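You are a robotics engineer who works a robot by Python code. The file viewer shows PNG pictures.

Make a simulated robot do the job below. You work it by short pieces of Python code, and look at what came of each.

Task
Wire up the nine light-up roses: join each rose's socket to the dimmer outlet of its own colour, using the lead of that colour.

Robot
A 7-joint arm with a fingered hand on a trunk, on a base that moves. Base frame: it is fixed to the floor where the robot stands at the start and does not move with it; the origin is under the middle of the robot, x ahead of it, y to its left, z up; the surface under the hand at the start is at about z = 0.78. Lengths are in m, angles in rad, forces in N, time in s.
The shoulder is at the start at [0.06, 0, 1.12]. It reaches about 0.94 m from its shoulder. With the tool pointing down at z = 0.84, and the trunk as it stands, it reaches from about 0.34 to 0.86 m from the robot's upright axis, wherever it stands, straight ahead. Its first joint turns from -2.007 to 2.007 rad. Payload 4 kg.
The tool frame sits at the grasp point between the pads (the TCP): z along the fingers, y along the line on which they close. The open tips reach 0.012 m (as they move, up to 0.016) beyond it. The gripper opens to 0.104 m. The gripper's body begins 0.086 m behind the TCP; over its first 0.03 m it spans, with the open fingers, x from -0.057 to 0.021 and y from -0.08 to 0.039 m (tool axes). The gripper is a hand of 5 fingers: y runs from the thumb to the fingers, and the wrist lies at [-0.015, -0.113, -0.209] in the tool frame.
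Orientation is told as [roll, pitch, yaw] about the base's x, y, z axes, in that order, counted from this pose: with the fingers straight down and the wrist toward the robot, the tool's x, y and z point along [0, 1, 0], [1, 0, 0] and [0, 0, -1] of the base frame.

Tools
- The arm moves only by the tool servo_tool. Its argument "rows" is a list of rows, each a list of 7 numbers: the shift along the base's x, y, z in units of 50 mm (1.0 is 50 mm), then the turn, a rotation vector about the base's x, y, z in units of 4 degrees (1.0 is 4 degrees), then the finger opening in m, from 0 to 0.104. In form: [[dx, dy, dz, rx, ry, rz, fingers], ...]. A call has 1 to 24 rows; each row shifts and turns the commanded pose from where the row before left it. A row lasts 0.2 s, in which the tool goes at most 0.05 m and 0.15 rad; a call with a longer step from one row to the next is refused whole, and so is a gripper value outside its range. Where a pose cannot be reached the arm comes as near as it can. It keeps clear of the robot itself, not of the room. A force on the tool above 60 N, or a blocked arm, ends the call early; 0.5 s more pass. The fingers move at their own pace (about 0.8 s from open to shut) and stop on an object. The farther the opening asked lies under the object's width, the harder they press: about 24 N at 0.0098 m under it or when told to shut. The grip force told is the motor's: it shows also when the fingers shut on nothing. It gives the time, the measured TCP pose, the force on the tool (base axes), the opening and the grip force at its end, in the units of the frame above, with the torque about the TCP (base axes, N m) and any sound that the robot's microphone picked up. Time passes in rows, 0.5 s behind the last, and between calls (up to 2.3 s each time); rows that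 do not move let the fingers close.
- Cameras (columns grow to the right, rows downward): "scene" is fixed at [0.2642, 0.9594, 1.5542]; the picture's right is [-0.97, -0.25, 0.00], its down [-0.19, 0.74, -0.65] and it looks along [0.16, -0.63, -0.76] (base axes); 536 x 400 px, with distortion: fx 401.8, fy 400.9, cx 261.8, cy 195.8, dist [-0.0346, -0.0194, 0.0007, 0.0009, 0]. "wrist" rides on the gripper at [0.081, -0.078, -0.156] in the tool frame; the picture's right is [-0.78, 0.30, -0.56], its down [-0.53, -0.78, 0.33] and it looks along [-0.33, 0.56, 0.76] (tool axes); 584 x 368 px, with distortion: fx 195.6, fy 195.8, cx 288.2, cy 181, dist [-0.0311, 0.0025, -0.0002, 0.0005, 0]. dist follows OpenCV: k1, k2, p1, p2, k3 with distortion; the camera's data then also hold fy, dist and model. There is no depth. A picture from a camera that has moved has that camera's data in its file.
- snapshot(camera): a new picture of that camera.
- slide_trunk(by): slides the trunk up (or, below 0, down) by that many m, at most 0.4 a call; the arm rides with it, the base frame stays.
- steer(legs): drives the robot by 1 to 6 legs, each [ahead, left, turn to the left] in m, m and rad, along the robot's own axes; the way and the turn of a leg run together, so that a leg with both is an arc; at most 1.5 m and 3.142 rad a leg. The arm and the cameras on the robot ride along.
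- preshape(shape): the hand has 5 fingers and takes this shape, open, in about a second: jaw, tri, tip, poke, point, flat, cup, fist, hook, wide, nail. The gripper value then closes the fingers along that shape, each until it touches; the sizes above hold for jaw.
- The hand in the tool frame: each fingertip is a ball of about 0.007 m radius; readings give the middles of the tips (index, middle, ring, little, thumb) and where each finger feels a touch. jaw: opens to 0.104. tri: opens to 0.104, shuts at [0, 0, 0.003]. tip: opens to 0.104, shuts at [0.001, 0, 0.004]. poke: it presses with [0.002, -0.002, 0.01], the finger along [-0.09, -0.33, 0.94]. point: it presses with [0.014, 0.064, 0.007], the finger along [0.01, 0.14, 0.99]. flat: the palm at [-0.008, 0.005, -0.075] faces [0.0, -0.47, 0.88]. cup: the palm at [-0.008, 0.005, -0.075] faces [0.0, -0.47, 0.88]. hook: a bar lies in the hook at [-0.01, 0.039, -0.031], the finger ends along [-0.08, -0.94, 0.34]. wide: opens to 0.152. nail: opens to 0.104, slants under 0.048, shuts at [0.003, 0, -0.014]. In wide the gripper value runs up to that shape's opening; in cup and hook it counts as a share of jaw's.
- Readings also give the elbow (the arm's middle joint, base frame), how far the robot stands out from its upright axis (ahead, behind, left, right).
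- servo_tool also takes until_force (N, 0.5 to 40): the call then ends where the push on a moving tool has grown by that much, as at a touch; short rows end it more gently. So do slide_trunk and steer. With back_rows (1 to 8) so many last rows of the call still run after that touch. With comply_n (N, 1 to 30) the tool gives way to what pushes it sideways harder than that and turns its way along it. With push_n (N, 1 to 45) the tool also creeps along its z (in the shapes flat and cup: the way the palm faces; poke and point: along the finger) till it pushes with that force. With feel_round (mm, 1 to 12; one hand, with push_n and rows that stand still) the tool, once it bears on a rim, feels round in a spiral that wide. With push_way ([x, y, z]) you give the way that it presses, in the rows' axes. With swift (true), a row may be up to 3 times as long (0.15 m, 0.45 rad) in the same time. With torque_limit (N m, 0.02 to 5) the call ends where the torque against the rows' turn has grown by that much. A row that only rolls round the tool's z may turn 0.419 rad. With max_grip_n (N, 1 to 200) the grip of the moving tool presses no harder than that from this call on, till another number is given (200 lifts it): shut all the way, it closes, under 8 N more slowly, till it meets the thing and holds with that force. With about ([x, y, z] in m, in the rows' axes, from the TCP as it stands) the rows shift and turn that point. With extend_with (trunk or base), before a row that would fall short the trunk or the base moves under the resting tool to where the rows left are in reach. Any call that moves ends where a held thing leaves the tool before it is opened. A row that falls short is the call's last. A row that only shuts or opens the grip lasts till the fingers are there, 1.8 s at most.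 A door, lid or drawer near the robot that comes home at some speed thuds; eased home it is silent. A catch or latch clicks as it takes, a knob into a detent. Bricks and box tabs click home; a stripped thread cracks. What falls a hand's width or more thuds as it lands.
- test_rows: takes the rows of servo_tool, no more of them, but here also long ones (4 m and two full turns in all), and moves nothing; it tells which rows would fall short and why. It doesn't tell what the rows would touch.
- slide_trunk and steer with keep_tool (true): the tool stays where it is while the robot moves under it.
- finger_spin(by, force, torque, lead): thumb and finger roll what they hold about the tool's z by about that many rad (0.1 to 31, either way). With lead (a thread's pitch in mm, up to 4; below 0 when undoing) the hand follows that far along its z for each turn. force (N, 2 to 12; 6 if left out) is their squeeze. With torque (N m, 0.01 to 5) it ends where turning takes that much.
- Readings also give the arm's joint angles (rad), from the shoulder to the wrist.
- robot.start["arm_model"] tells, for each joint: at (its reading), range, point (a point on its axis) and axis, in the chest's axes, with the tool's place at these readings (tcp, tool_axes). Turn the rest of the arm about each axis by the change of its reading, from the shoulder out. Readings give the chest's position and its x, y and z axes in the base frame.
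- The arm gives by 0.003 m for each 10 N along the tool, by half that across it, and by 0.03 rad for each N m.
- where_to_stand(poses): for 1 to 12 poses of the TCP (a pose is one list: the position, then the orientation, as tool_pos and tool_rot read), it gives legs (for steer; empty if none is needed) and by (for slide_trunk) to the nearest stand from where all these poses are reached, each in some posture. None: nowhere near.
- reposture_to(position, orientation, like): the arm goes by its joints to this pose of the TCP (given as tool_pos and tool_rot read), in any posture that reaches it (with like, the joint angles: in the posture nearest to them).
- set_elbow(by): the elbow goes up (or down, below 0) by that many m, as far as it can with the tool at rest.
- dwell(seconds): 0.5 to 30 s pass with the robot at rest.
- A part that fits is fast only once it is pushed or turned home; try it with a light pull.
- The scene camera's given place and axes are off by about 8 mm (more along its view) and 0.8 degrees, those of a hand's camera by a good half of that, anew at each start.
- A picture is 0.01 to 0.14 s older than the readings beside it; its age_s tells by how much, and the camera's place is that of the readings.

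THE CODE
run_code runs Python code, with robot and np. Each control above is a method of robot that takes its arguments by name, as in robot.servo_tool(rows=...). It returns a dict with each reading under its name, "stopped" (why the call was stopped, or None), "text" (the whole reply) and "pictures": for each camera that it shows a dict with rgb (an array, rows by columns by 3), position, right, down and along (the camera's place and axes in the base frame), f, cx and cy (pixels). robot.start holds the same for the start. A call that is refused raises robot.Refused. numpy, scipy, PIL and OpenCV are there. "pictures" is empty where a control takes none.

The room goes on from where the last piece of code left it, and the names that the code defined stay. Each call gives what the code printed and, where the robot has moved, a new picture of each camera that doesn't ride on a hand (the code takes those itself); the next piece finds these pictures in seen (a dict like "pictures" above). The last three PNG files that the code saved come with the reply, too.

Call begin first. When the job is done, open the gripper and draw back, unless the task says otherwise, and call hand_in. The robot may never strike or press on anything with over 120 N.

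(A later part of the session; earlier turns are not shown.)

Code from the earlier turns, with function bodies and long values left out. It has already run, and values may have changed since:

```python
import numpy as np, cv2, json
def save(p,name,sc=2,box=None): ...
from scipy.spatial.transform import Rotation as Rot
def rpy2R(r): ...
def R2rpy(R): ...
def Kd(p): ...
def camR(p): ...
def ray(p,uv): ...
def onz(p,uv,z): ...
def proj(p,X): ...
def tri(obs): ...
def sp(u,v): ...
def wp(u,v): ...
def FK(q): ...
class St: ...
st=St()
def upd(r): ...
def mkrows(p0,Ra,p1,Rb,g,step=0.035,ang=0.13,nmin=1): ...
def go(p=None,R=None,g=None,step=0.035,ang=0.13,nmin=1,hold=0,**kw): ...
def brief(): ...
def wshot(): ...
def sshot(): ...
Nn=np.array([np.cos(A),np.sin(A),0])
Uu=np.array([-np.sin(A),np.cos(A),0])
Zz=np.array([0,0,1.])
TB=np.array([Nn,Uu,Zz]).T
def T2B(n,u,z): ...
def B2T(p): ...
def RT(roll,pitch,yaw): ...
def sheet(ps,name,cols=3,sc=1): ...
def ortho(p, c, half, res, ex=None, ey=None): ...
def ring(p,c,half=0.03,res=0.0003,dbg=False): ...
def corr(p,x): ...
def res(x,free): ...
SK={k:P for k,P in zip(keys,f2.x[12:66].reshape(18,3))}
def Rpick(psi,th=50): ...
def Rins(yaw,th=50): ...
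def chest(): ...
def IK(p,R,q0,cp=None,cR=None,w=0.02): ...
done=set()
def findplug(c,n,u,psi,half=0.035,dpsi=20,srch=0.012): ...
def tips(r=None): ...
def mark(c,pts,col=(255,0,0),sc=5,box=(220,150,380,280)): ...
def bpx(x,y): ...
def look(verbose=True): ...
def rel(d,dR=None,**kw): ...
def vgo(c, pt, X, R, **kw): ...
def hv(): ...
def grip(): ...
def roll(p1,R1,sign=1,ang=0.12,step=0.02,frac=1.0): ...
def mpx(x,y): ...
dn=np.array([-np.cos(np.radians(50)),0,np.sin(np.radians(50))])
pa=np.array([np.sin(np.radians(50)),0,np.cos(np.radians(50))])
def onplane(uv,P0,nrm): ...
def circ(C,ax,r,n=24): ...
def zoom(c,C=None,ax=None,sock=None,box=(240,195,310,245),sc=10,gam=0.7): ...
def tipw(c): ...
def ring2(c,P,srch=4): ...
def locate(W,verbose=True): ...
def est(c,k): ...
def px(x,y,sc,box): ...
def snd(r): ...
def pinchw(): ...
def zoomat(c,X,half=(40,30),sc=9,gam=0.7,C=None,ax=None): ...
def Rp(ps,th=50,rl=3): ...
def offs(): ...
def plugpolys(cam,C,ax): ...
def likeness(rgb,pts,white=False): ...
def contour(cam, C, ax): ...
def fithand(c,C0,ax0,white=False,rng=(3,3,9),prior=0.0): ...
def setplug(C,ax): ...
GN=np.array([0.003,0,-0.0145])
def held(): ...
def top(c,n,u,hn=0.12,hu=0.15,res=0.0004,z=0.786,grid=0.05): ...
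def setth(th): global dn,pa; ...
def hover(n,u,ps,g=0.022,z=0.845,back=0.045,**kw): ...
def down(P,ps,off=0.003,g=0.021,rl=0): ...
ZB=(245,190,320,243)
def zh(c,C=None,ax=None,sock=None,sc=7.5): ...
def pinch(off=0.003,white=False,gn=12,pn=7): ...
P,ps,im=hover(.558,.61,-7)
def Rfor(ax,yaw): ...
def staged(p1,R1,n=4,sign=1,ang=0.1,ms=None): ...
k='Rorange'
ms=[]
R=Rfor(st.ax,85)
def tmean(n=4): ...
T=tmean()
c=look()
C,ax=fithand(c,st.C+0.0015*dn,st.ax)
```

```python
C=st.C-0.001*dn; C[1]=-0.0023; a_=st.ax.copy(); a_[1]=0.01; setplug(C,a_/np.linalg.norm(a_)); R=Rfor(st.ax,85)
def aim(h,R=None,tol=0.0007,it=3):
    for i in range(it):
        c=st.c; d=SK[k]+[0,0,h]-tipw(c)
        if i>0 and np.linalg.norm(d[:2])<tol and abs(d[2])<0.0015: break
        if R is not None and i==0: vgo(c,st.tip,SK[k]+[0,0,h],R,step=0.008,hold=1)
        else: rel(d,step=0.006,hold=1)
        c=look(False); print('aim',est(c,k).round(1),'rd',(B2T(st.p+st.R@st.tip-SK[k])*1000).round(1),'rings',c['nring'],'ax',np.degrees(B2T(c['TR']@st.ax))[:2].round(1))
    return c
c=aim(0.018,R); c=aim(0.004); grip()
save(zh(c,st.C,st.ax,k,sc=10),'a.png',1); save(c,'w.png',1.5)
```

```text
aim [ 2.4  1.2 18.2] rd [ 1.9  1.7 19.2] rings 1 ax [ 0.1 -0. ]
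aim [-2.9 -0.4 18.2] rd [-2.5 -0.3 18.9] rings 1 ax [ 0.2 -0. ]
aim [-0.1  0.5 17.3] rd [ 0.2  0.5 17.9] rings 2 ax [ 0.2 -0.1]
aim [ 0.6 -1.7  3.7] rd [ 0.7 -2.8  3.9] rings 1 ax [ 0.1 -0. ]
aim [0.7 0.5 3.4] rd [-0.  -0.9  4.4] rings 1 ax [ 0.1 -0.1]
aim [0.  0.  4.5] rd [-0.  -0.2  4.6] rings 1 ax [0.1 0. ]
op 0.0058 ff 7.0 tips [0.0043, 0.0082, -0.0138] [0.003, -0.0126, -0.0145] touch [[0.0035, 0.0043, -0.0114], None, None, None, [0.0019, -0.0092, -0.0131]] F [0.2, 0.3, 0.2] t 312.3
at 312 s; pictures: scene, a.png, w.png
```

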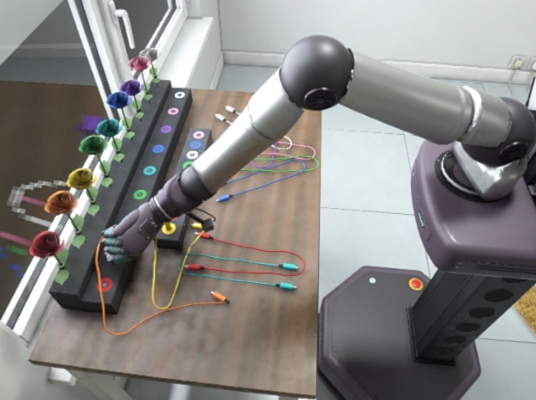

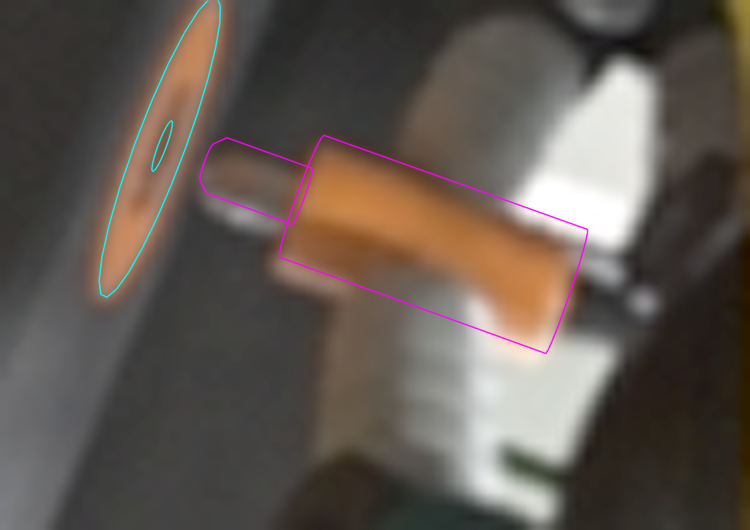

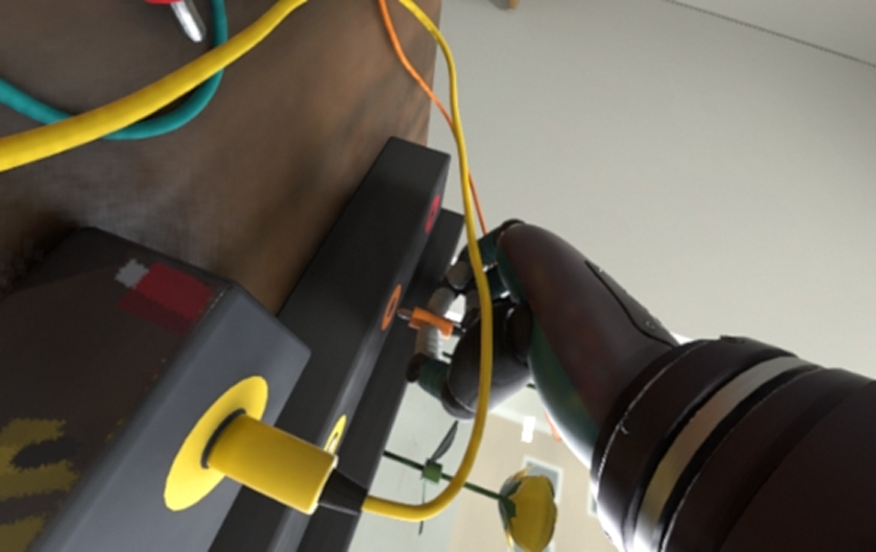

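```python
C=st.C.copy(); C[1]=-0.0037; setplug(C+0.0007*st.ax,st.ax); print(est(c,k))
d=SK[k]+[0,0,0.003]-tipw(c); rel(d,hold=1); c=look(False); print(est(c,k)); ms=[zh(c,st.C,st.ax,k)]
r=rel([0,0,-0.009],step=0.001,until_force=2.2); grip(); snd(r); c=look(False); print(est(c,k)); ms.append(zh(c,st.C,st.ax,k))
sheet(ms,'a.png',2,1.3)
```

```text
[-0.0954 -1.3575  3.7861]
[ 0.3736 -0.3182  2.644 ]
STOPPED: stopped in row 8: the force on the tool changed by as much as was asked; the commanded pose now lies on the row's line, as far along as the tool got
op 0.0057 ff 9.2 tips [0.0043, 0.0082, -0.0138] [0.003, -0.0126, -0.0145] touch [[0.003, 0.0044, -0.0124], None, None, None, [0.0029, -0.0078, -0.0115]] F [-0.3, 0.4, 1.8] t 315.2
>> ["stopped in row 8: the force on the tool changed by as much as was asked; the commanded pose now lies on the row's line, as far along as the tool got"]
[-1.5033 -0.142  -1.6699]
at 315 s; pictures: scene, a.png
```

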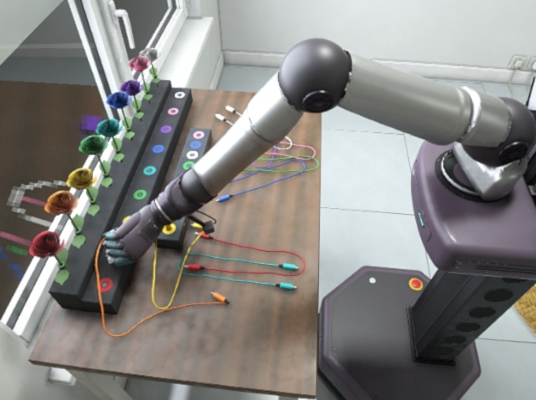

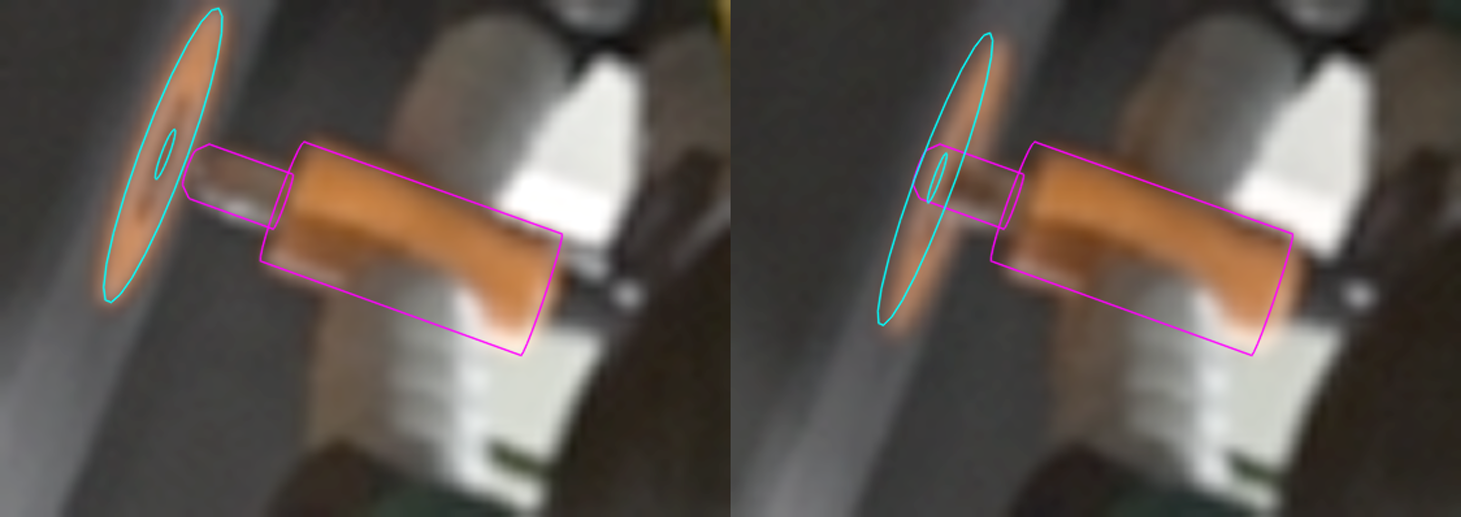

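```python
def circle(rad,pn,n=12,turns=1,**kw):
    an=np.linspace(0,2*np.pi*turns,n*turns+1); pts=[np.zeros(3)]+[rad*(np.cos(a)*Nn+np.sin(a)*Uu) for a in an]+[np.zeros(3)]
    rows=[list(map(float,np.r_[d/0.05,0,0,0,st.g])) for d in np.diff(pts,axis=0)]+[[0,0,0,0,0,0,st.g]]*2
    return upd(robot.servo_tool(rows=rows,push_n=pn,push_way=[0,0,-1],**kw))
r=circle(0.0013,3.5,max_grip_n=12); grip(); snd(r); c=look(False); print(est(c,k),offs()); save(zh(c,st.C,st.ax,k,sc=10),'a.png',1)
```

```text
op 0.0057 ff 11.8 tips [0.0035, 0.0094, -0.0129] [0.004, -0.0123, -0.0159] touch [[0.0026, 0.0041, -0.0107], None, None, None, [0.0036, -0.0067, -0.0104]] F [-0.28, -0.7, 3.05] t 318.5
[ 0.8782 -1.7447 -3.711 ] [2.4 5. ]
at 319 s; pictures: scene, a.png
```

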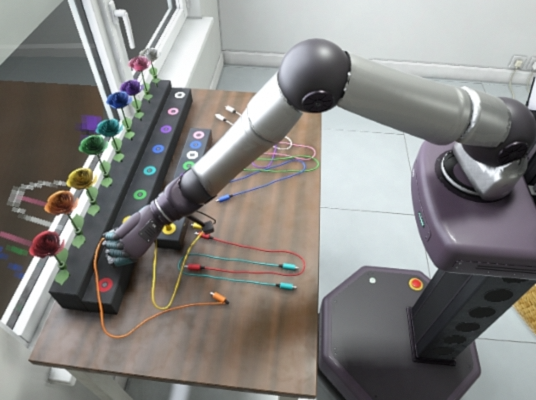

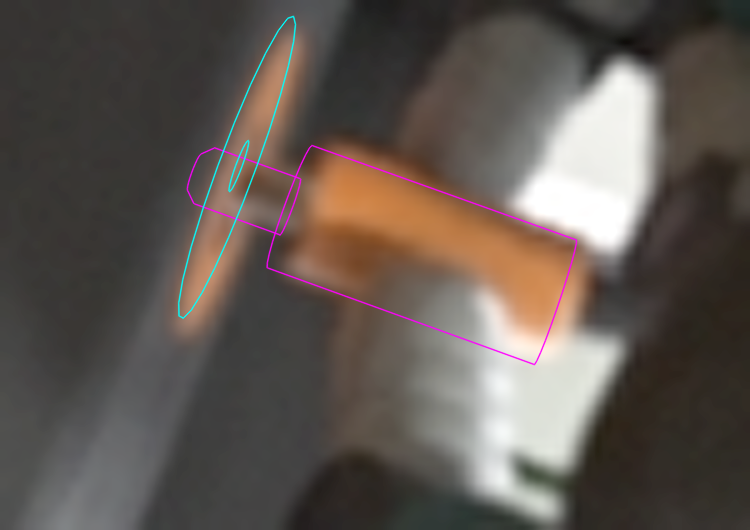

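```python
ms=[]
for pn,gn in ((7,15),(10,18),(13,20)):
    r=go(nmin=8,push_n=pn,push_way=[0,0,-1],max_grip_n=gn); grip(); snd(r); c=look(False); print(est(c,k),offs()); ms.append(zh(c))
    if not held(): break
sheet(ms,'a.png',3)
```

```text
op 0.0054 ff 15.2 tips [0.0042, 0.0084, -0.0143] [0.0023, -0.0116, -0.0158] touch [[0.0037, 0.0044, -0.0108], None, None, None, [0.0053, -0.0082, -0.0117]] F [0.09, -1.22, 5.65] t 320.4
[ 0.5299 -1.0664 -3.9301] [3.3 2.2]
op 0.0055 ff 18.0 tips [0.0042, 0.0084, -0.0143] [0.0023, -0.0116, -0.0158] touch [[0.003, 0.0043, -0.0112], None, None, None, [0.0055, -0.0081, -0.0116]] F [-0.7, -2.18, 9.31] t 322.2
[ 0.9673 -1.3054 -4.404 ] [3.3 2.2]
op 0.0056 ff 19.9 tips [0.0042, 0.0084, -0.0143] [0.0023, -0.0116, -0.0158] touch [[0.0035, 0.0038, -0.0111], None, None, None, [0.0053, -0.0081, -0.0106]] F [-0.05, -2.01, 11.93] t 324.0
[ 1.4761 -1.9526 -5.2844] [3.2 3.2]
at 324 s; pictures: scene, a.png
```

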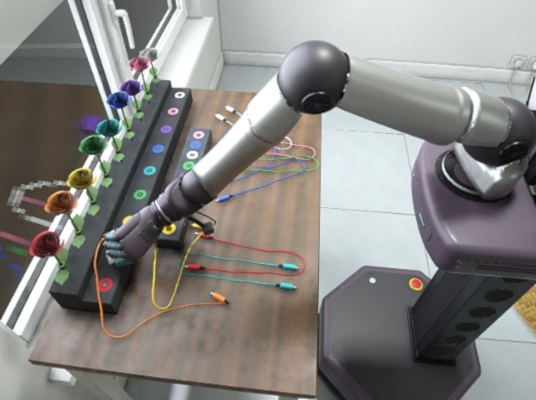

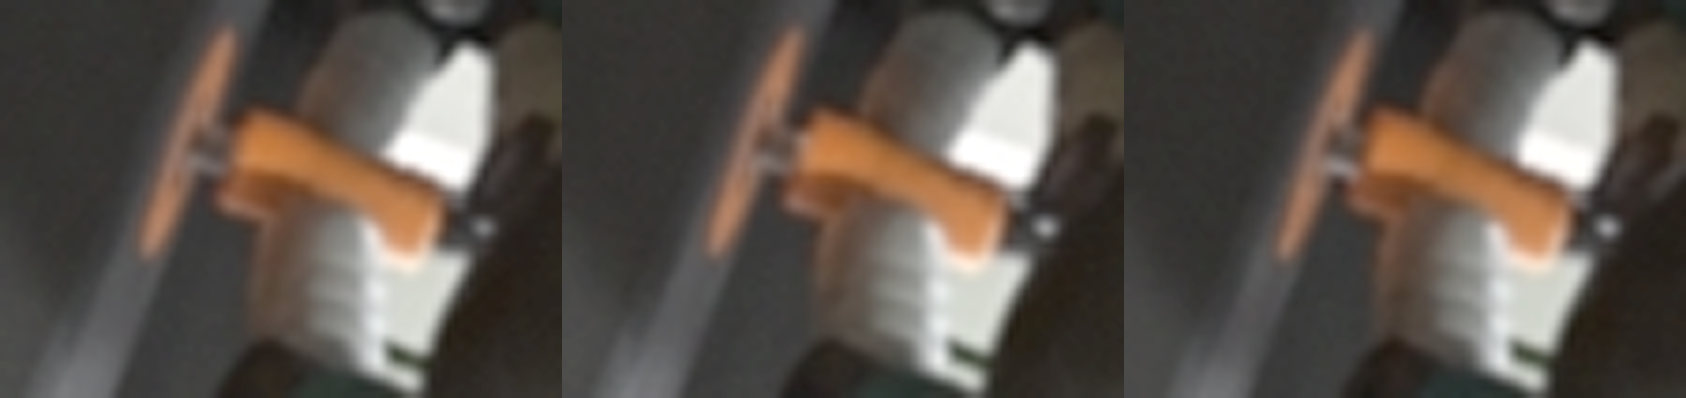

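```python
ms=[]
r=rel(0.0012*Uu,nmin=3,hold=3,push_n=12,push_way=[0,0,-1]); grip(); snd(r); c=look(False); print(est(c,k)); ms.append(zh(c))
r=circle(0.0015,12); grip(); snd(r); c=look(False); print(est(c,k)); ms.append(zh(c))
sheet(ms,'a.png',2,1.2)
```

```text
op 0.0055 ff 19.9 tips [0.0042, 0.0084, -0.0143] [0.0023, -0.0116, -0.0158] touch [[0.0034, 0.0036, -0.0113], None, None, None, [0.0055, -0.0081, -0.0107]] F [-0.28, -2.86, 11.66] t 325.4
[ 1.2596 -1.7884 -5.2741]
op 0.0056 ff 20.3 tips [0.0042, 0.0084, -0.0143] [0.003, -0.0141, -0.0166] touch [[0.0029, 0.0042, -0.0112], None, None, None, [0.0048, -0.0079, -0.0106]] F [-0.77, -3.04, 12.43] t 328.8
[ 1.4116 -1.8346 -6.0145]
at 329 s; pictures: scene, a.png
```

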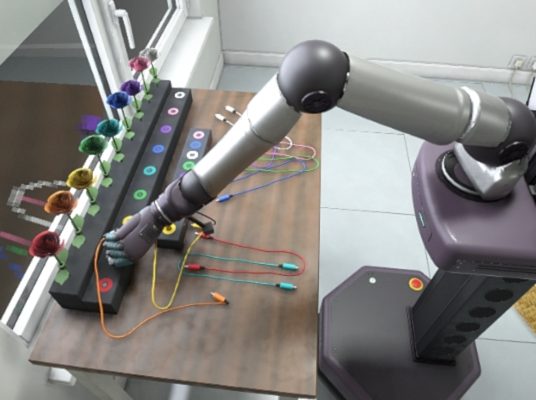

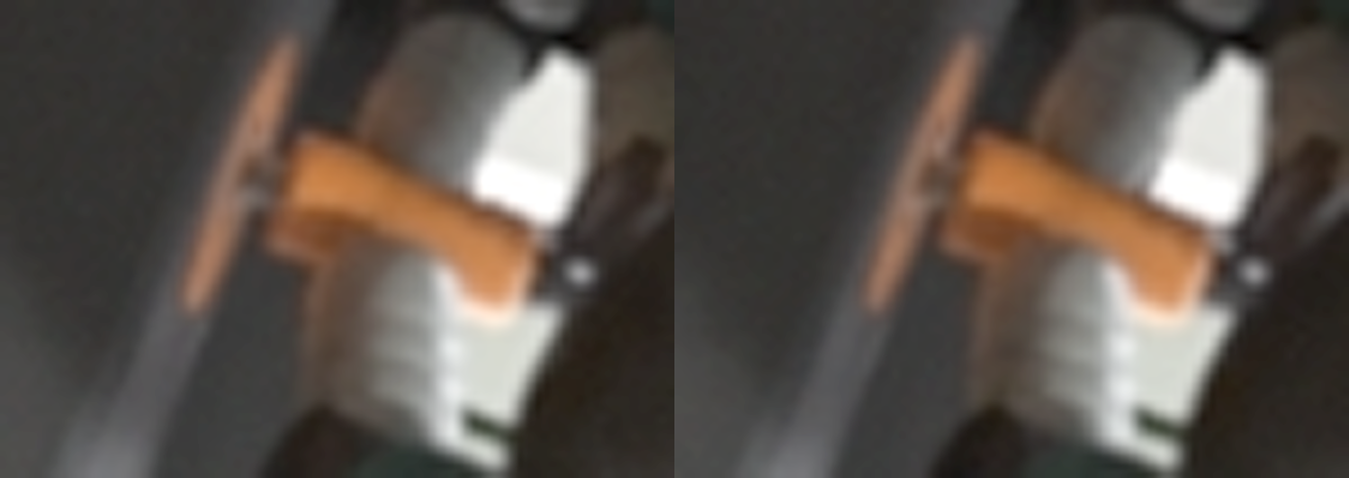

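```python
ms=[]
def ft():
    r=st.r; return 'F(nuz) %s T %s'%(B2T(r.get('mean force',r['wrist_force'])).round(1),B2T(r['torque']).round(2))
print(ft())
r=rel(-0.0025*Uu,nmin=3,hold=4,push_n=12,push_way=[0,0,-1]); print(ft()); snd(r); c=look(False); print(est(c,k)); ms.append(zh(c))
r=go(nmin=10,push_n=15,push_way=[0,0,-1],comply_n=1); print(ft()); grip(); snd(r); c=look(False); print(est(c,k)); ms.append(zh(c))
sheet(ms,'a.png',2,1.2)
```

```text
F(nuz) [-1.2 -2.9 12.4] T [-0.04  0.21  0.05]
F(nuz) [-0.6 -0.6 11.2] T [-0.01  0.13  0.04]
[ 1.2827 -0.9905 -5.5008]
F(nuz) [-1.2 -0.5 14. ] T [ 0.01  0.14 -0.02]
op 0.0054 ff 20.3 tips [0.004, 0.0094, -0.0142] [0.0005, -0.0112, -0.0158] touch [[0.0037, 0.0044, -0.0109], None, None, None, [0.004, -0.0074, -0.0106]] F [-1.15, -0.66, 14.02] t 332.7
[ 1.657  -0.9608 -6.8297]
at 333 s; pictures: scene, a.png
```

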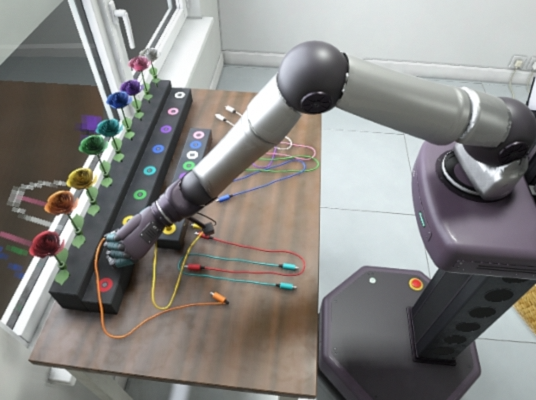

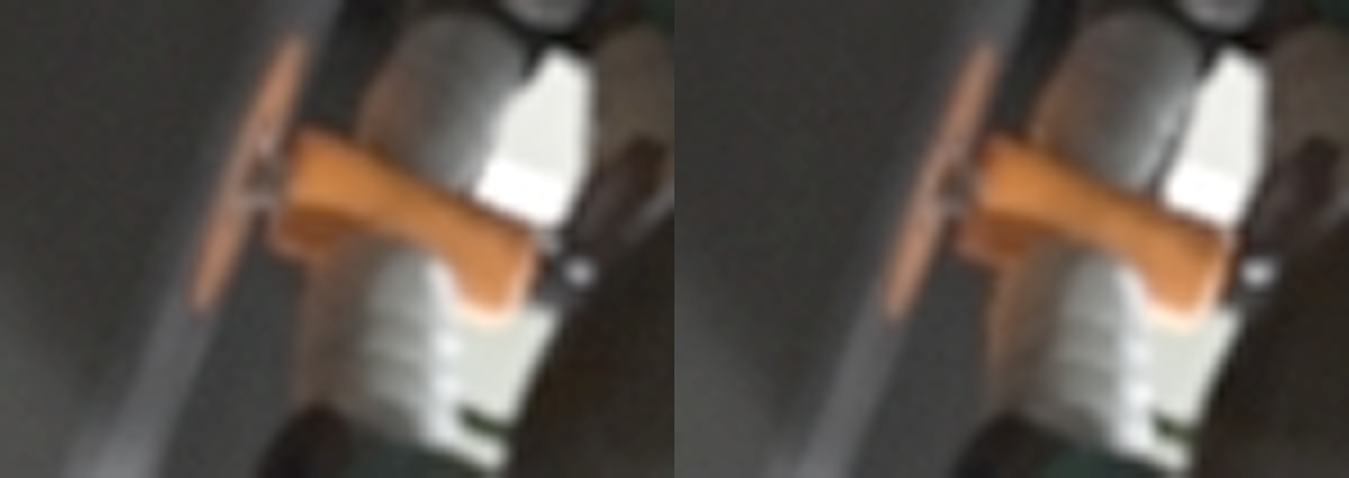

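```python
ms=[]
for d in (-0.002,-0.002,0.002):
    r=rel(d*Nn,nmin=3,hold=4,push_n=15,push_way=[0,0,-1],max_grip_n=22); print(ft()); snd(r); c=look(False); print(est(c,k)); ms.append(zh(c))
grip(); sheet(ms,'a.png',3)
```

```text
F(nuz) [ 1.4  0.2 10.9] T [0.05 0.07 0.01]
>> ['heard: snap']
[ -0.5907  -0.1789 -11.638 ]
F(nuz) [ 3.  -0.3 14.6] T [0.04 0.11 0.02]
[ -0.5334  -1.5918 -12.7632]
F(nuz) [-0.5 -0.9 16.2] T [0.03 0.16 0.04]
[ -1.1643  -0.3804 -12.4208]
op 0.0052 ff 22.1 tips [0.0036, 0.0095, -0.0127] [0.0, -0.0118, -0.0156] touch [[0.0037, 0.0036, -0.0106], None, None, None, [0.0023, -0.0066, -0.012]] F [-0.4, -0.93, 16.18] t 337.6
at 338 s; pictures: scene, a.png
```

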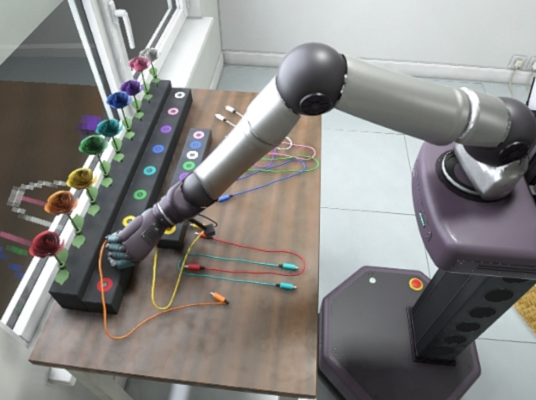

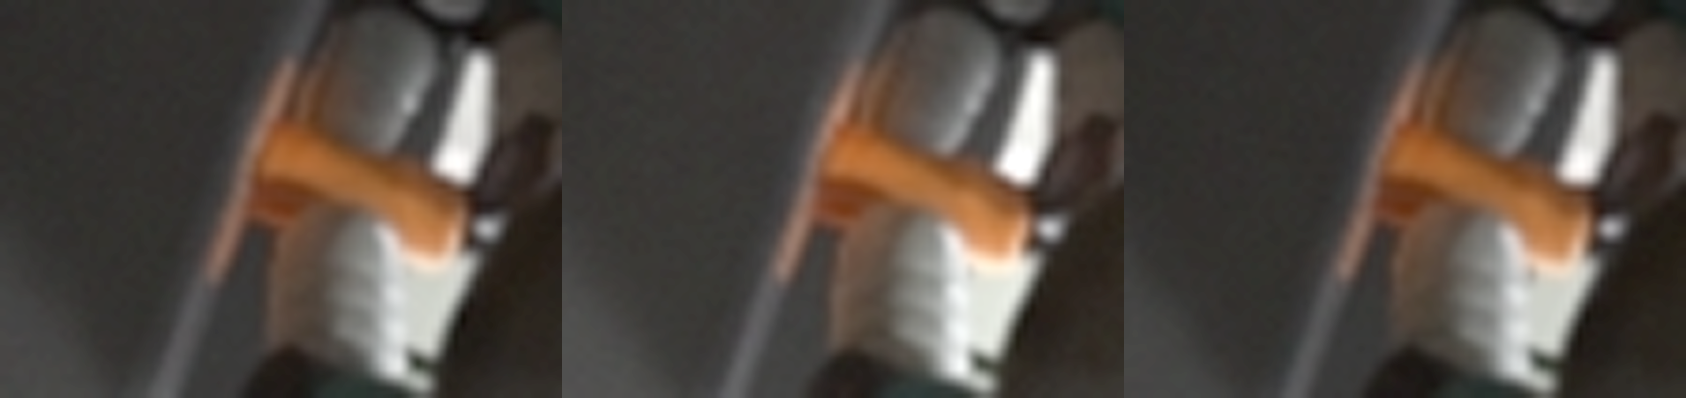

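```python
print([(l.split('\n')[0],[x for x in l.split('\n') if 'heard' in x]) for l in st.log if 'heard' in l])
def release(back=0.035,up=0.03,g=0.022):
    go(nmin=6,push_n=2,push_way=[0,0,-1]); go(g=g,nmin=2,hold=1); print('rel',ft(),st.r.get('touch'))
    h=-st.R[:,2].copy(); h[2]=0; h/=np.linalg.norm(h)
    rel(h*0.012+[0,0,0.006],step=0.004); rel(h*(back-0.012)+[0,0,up-0.006],step=0.008,hold=1); print(ft()); done.add(k); return look(False)
c=release(up=0.035)
sheet([zoomat(c,SK[k]+[0,0,.012]),zoomat(c,SK['Dyellow']+[0,0,.012],half=(80,60),sc=4.5)],'a.png',2); save(sshot(),'b.png',3,(20,140,340,400))
```

```text
[('time: 106.8', ['heard: snap']), ('time: 149.7', ['heard: thud']), ('time: 334.3', ['heard: snap'])]
rel F(nuz) [0.3 0.3 1.1] T [ 0.01 -0.02  0.03] None
F(nuz) [-0.5  0.5  0. ] T [-0.01  0.01  0.01]
at 343 s; pictures: scene, a.png, b.png
```

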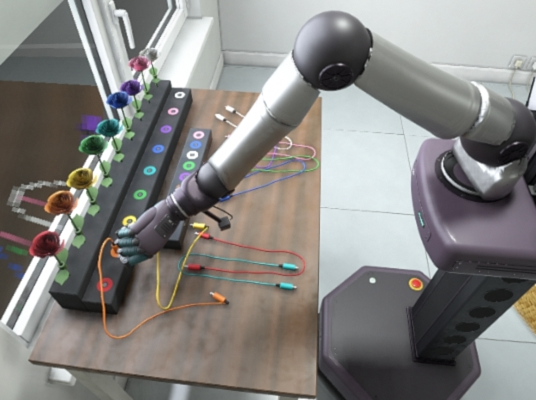

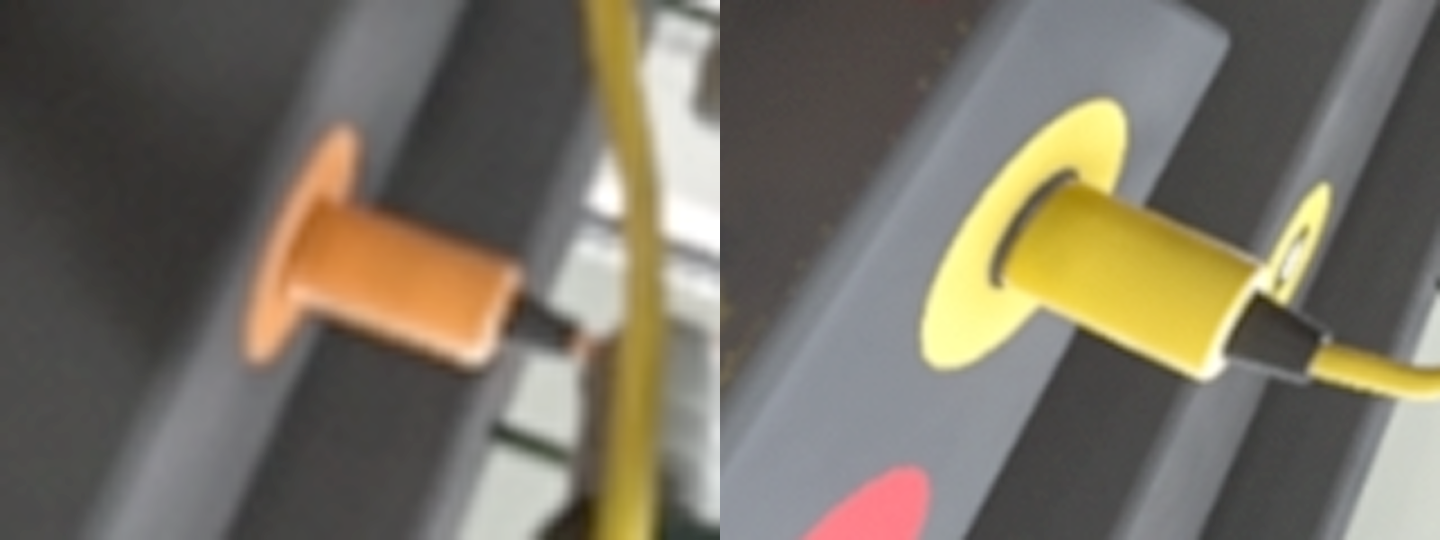

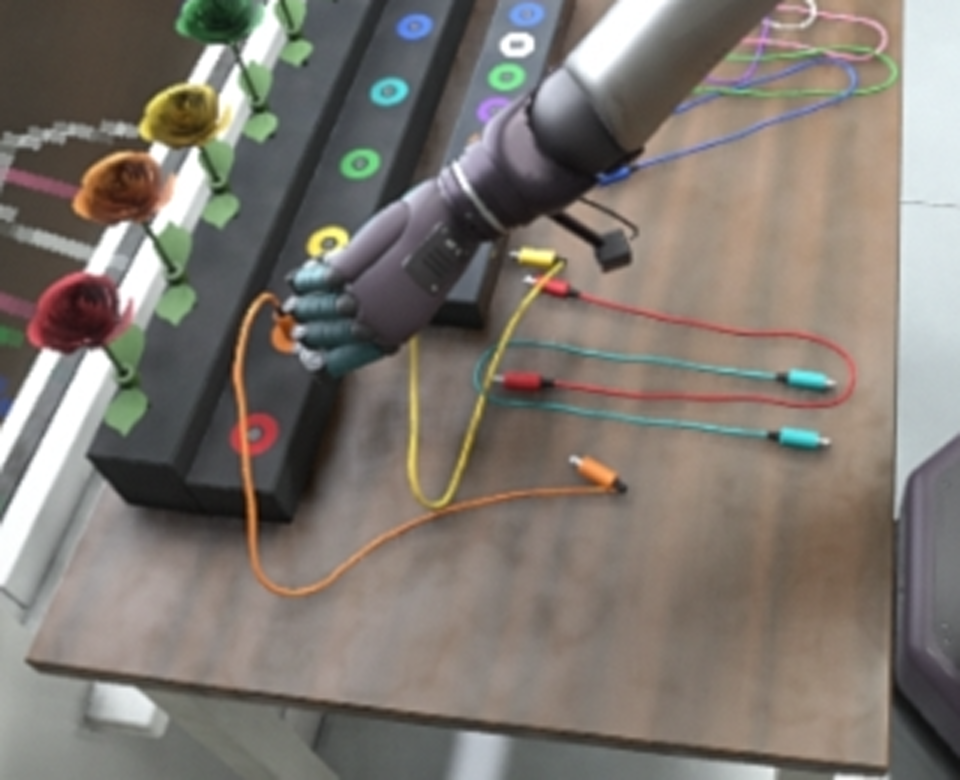

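```python
def unroll(n,u,ps,z=0.90,via=None):
    if via is not None: go(T2B(*via),step=0.02)
    R=Rp(ps,st.th,0)[0]; roll(T2B(n,u,z)-R@st.G,R,sign=-1,ang=0.14,step=0.03)
unroll(.56,.38,-10,via=(.66,.46,.94))
R=Rp(-10,st.th,0)[0]; go(T2B(.545,.375,.87)-R@st.G,R,hold=1); c=look(); brief()
save(top(c,.59,.41,0.08,0.11,0.00025),'b.png',1); save(c,'w.png',1.5)
```

```text
loc 11 [ 1.   0.5  0.1  1.4  0.7 -0.8] rms 0.07
p [0.4907 0.4499 0.858 ] rpy [ 27.8  -0.4 -91.6] F [-0.4, 0.2, 0.0] op 0.0226 0.2 q [-1.068, 1.176, -0.942, 1.803, 0.124, 0.525, 2.314] base [-0.0499, 0.3494, 0.146] chz 1.1168
at 351 s; pictures: scene, b.png, w.png
```

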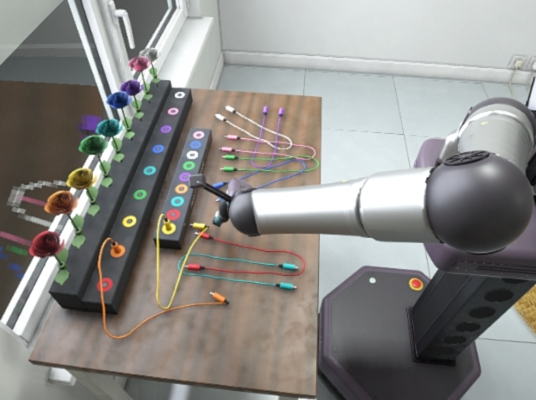

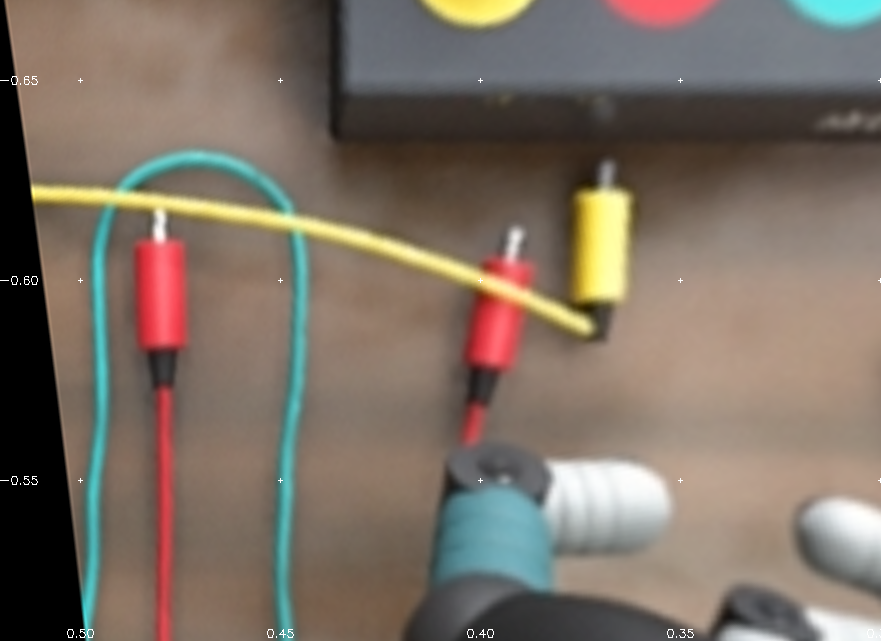

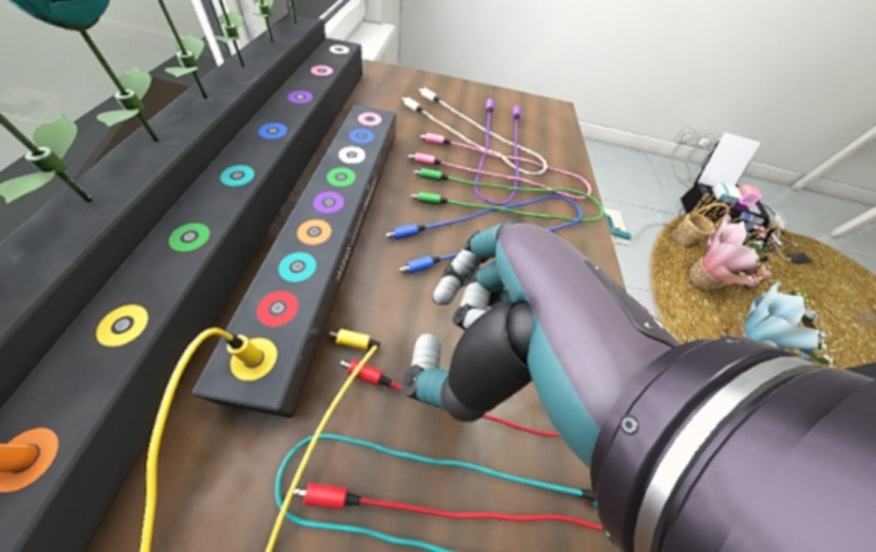

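```python
P,ps,sc,im=findplug(c,.591,.395,-10); print(B2T(P),ps,sc)
down(P,ps,off=0.0175,g=0.018); m1=hv()
go(g=0,nmin=4,max_grip_n=4,push_n=2,push_way=[0,0,-1]); grip()
rel([0,0,0.003],step=0.002); rel(TB@np.array([-0.038,0.004,0]),step=0.006); grip(); c=look(False); m2=hv()
rel([0,0,-0.002]); go(g=0.02,nmin=2); rel([0,0,0.04],step=0.015)
P,ps,im=hover(.609,.3695,-2,back=0.05); save(top(st.c,.59,.40,0.07,0.09,0.0003),'b.png',1); sheet([m1,m2],'a.png',2,0.7)
```

```text
[0.5915 0.3952 0.786 ] -12.0 2912.6392
STOPPED: stopped in row 11: the force on the tool changed by as much as was asked; the commanded pose now lies on the row's line, as far along as the tool got
down [-17.8564   4.0662   2.1847] [[-0.0029, 0.0187, -0.0086], None, None, None, None]
op 0.0054 ff 2.6 tips [0.0038, 0.0078, -0.0138] [0.0023, -0.012, -0.0153] touch [[0.0037, 0.0052, -0.0078], None, None, None, [0.0078, -0.0077, -0.0091]] F [-0.11, -0.38, 1.36] t 357.1
op 0.005 ff 2.7 tips [0.0038, 0.0078, -0.0138] [0.0023, -0.012, -0.0153] touch [[0.0072, 0.0046, -0.0077], None, None, None, [0.0073, -0.0078, -0.0091]] F [0.5, 0.5, 0.4] t 359.7
plug [0.6073 0.3667 0.786 ] -2.0 3012
at 364 s; pictures: scene, b.png, a.png
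```

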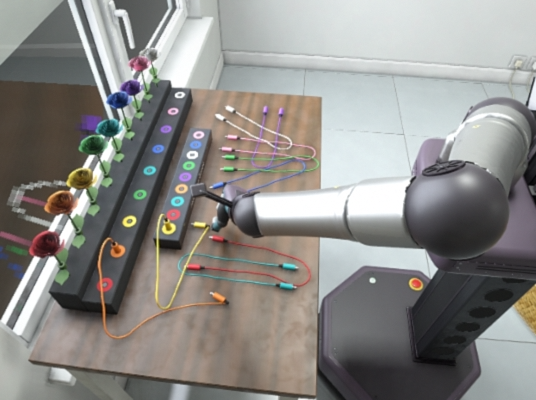

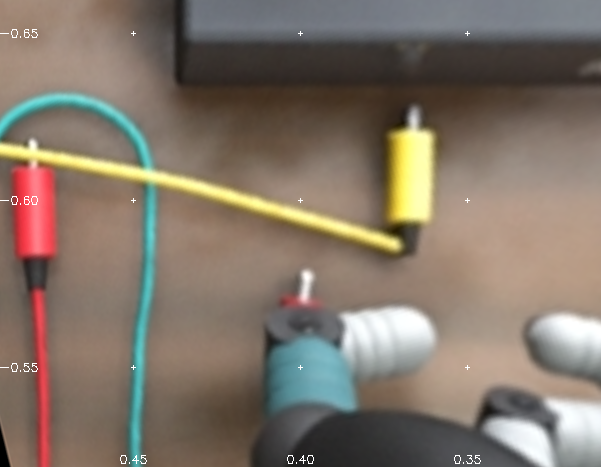

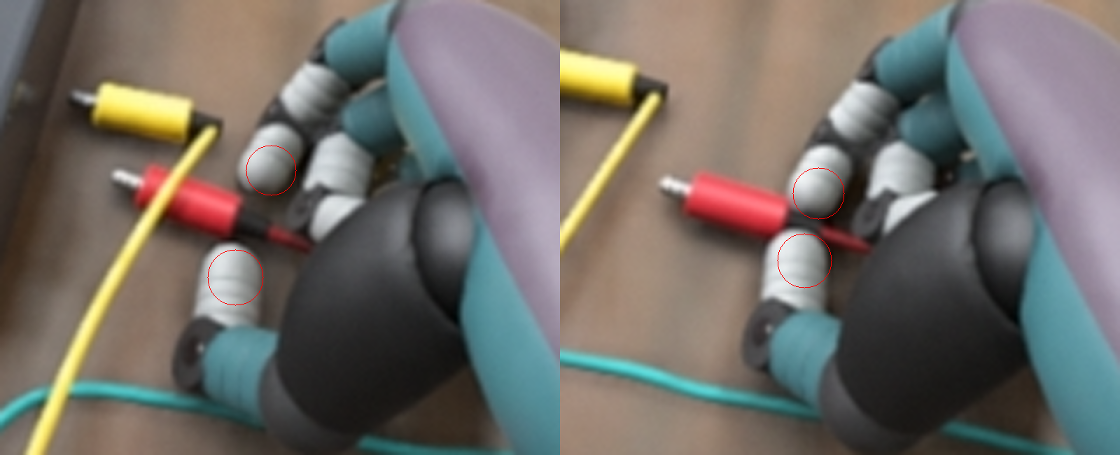

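```python
k='Ryellow'
down(P,ps,off=0.002); ms=pinch(0.002)
go(T2B(.595,.372,.825),step=0.008); grip()
R=Rfor(st.ax,115)
ok=staged(T2B(.60,.37,.885),R,n=4,ms=ms)
sheet(ms,'a.png',3); brief()
```

```text
STOPPED: stopped in row 11: the force on the tool changed by as much as was asked; the commanded pose now lies on the row's line, as far along as the tool got
down [-1.8074 -0.3946  2.4387] [None, None, None, None, [-0.0022, -0.0204, -0.0072]]
op 0.0061 ff 12.2 tips [0.0059, 0.0089, -0.0131] [0.0033, -0.013, -0.0154] touch [[0.0068, 0.0045, -0.012], None, None, None, [0.0041, -0.0084, -0.0103]] F [-0.65, 0.2, 5.48] t 373.2
z 0.7873
fit [ 0.06 -0.44 -4.23] 0.57 C [  4.2  -1.4 -12.4] ax [ 0.881 -0.074  0.468]
op 0.005 ff 5.3 tips [0.0041, 0.0093, -0.0129] [0.002, -0.0128, -0.0149] touch [[0.0022, 0.0041, -0.013], None, None, None, [0.0016, -0.0084, -0.0119]] F [-0.5, 0.6, -0.6] t 374.5
[0.8 2.8]
fit [-0.35 -1.25 -1.14] 0.57 C [  3.8  -2.7 -12.6] ax [ 0.879 -0.094  0.467]
op 0.005 ff 5.8 tips [0.0041, 0.0093, -0.0129] [0.002, -0.0128, -0.0149] touch [[0.0027, 0.0045, -0.0124], None, None, None, [0.0028, -0.0075, -0.0135]] F [-0.1, -0.5, -0.2] t 376.2
0.0049 5.3 [0.8 2.5] | 0.0049 5.5 [1.5 1.6] | 0.0049 5.9 [1.3 1.8] | 0.0049 5.8 [1.5 1.6] | 
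p [0.5396 0.4506 0.8867] rpy [-62.   -5.7 123.2] F [-0.1, 0.0, 0.1] op 0.0049 5.8 q [0.281, 1.035, -0.129, 1.635, 1.524, 1.363, 2.447] base [-0.0499, 0.3494, 0.146] chz 1.1168
at 385 s; pictures: scene, a.png
```

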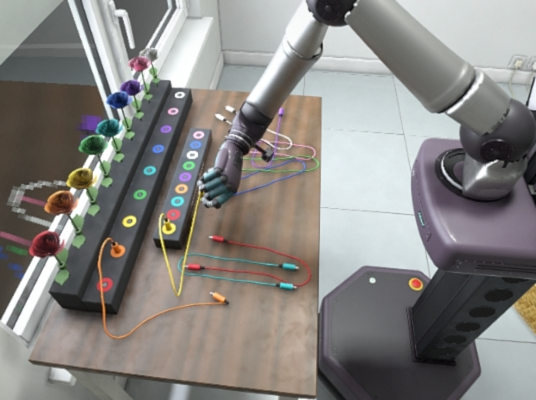

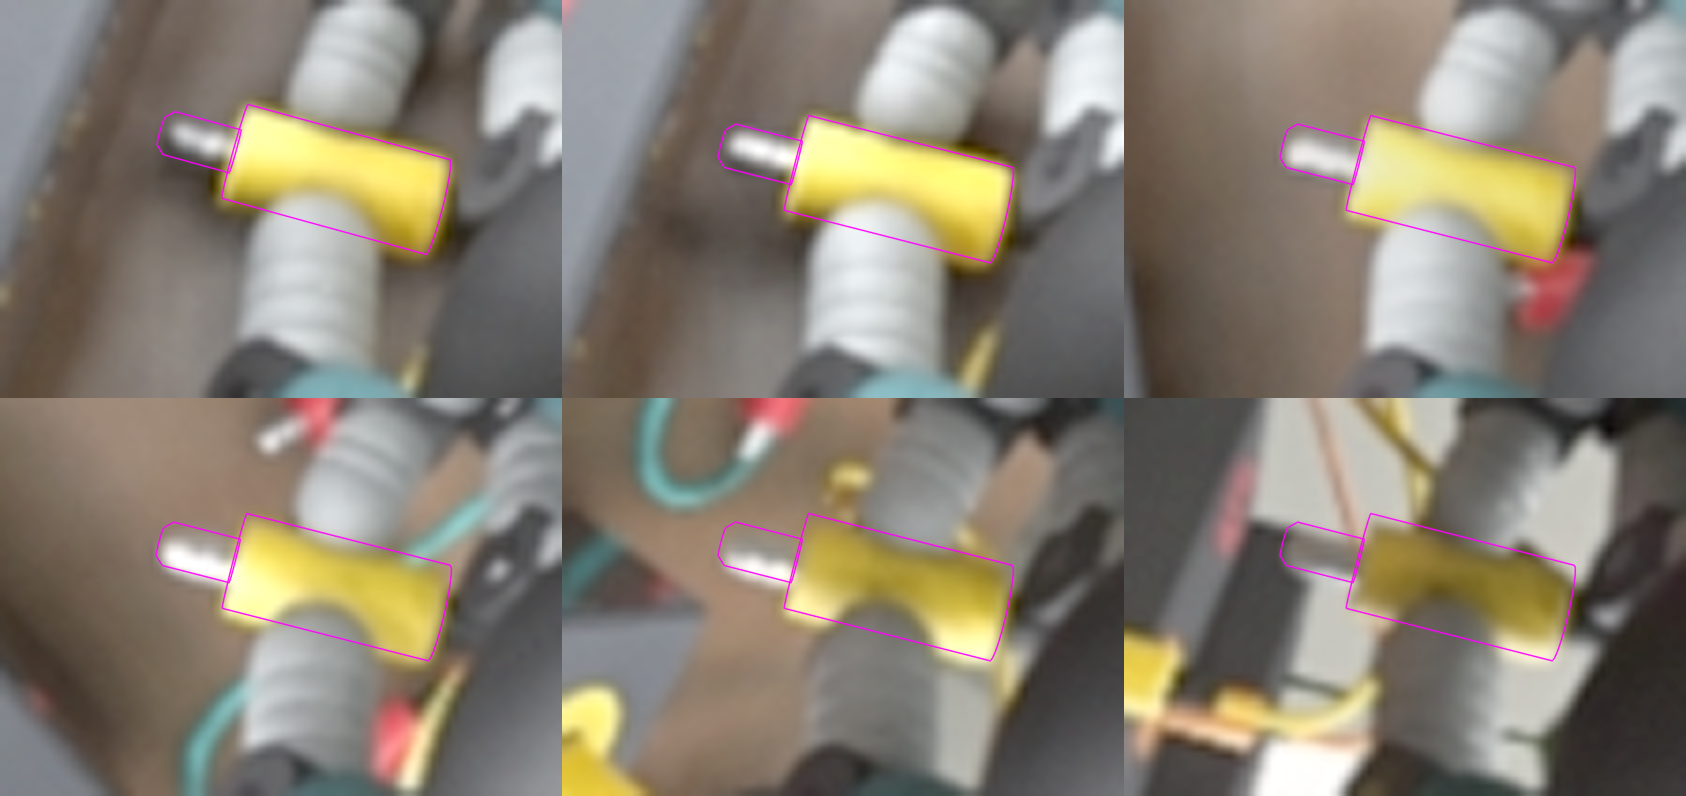

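```python
def align(hs=(0.035,0.018,0.003),white=False,refit=True):
    # go down in steps, averaging the picture estimates against the commanded steps
    S=np.zeros(3); E=[]; Wt=[]
    def meas():
        c=look(False); e=tipw(c)-SK[k]; E.append(e-S); Wt.append(1+min(c['nring'],6)/2)
        m=np.average(E,0,Wt)+S; v=SK[k]-c['position']; v[2]=0; v/=np.linalg.norm(v); lat=np.cross(Zz,v)
        if c['nring']: m=m+0.75*lat*((e-m)@lat)+0.5*Zz*(e-m)[2]
        print('est',(B2T(e)*1000).round(1),'filt',(B2T(m)*1000).round(1),'rings',c['nring'],'ax',np.degrees(B2T(c['TR']@st.ax))[:2].round(1)); return c,m
    c,m=meas()
    for h in hs:
        d=np.array([0,0,h])-m; S+=d; rel(d,step=0.007,hold=1); c,m=meas()
    if np.linalg.norm(m[:2])>0.0008:
        d=np.array([0,0,hs[-1]])-m; S+=d; rel(d,step=0.007,hold=1); c,m=meas()
    st.m=m; return c
go(T2B(.62,.39,.925),R,step=0.015); go(SK[k]+[0,0,0.075]-R@st.tip,R,step=0.015); go(SK[k]+[0,0,0.045]-R@st.tip,R,step=0.015,hold=1); brief(); grip()
c=align((0.028,0.015,0.003)); print(ft())
save(zh(c,st.C,st.ax,k,sc=10),'a.png',1); save(c,'w.png',1.5); save(sshot(),'b.png',5,(70,150,240,340))
```

```text
p [0.6999 0.5168 0.893 ] rpy [-62.2  -5.6 122.8] F [0.1, -0.2, -0.6] op 0.0049 5.4 q [0.157, 1.29, -0.115, 0.969, 1.541, 1.274, 2.89] base [-0.0499, 0.3494, 0.146] chz 1.1162
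op 0.0049 ff 5.4 tips [0.0041, 0.0093, -0.0129] [0.002, -0.0128, -0.0149] touch [[0.0036, 0.0042, -0.0119], None, None, None, [0.0017, -0.0078, -0.0133]] F [0.1, -0.2, -0.6] t 389.1
est [-0.6 -1.5 43.2] filt [-0.6 -1.5 43.2] rings 3 ax [0.1 0.2]
est [-0.5  2.4 28. ] filt [-0.9  1.5 28. ] rings 1 ax [0.  0.2]
est [-0.2  1.4 15.5] filt [-0.3  0.6 15.3] rings 1 ax [0.1 0.2]
est [0.8 0.1 4.2] filt [ 0.8 -0.6  3. ] rings 0 ax [0.2 0.2]
est [0.4 1.1 3. ] filt [0.  0.1 3. ] rings 0 ax [0.1 0.3]
F(nuz) [ 0.9  0.4 -0.5] T [0.01 0.02 0.02]
at 392 s; pictures: scene, a.png, w.png, b.png
```

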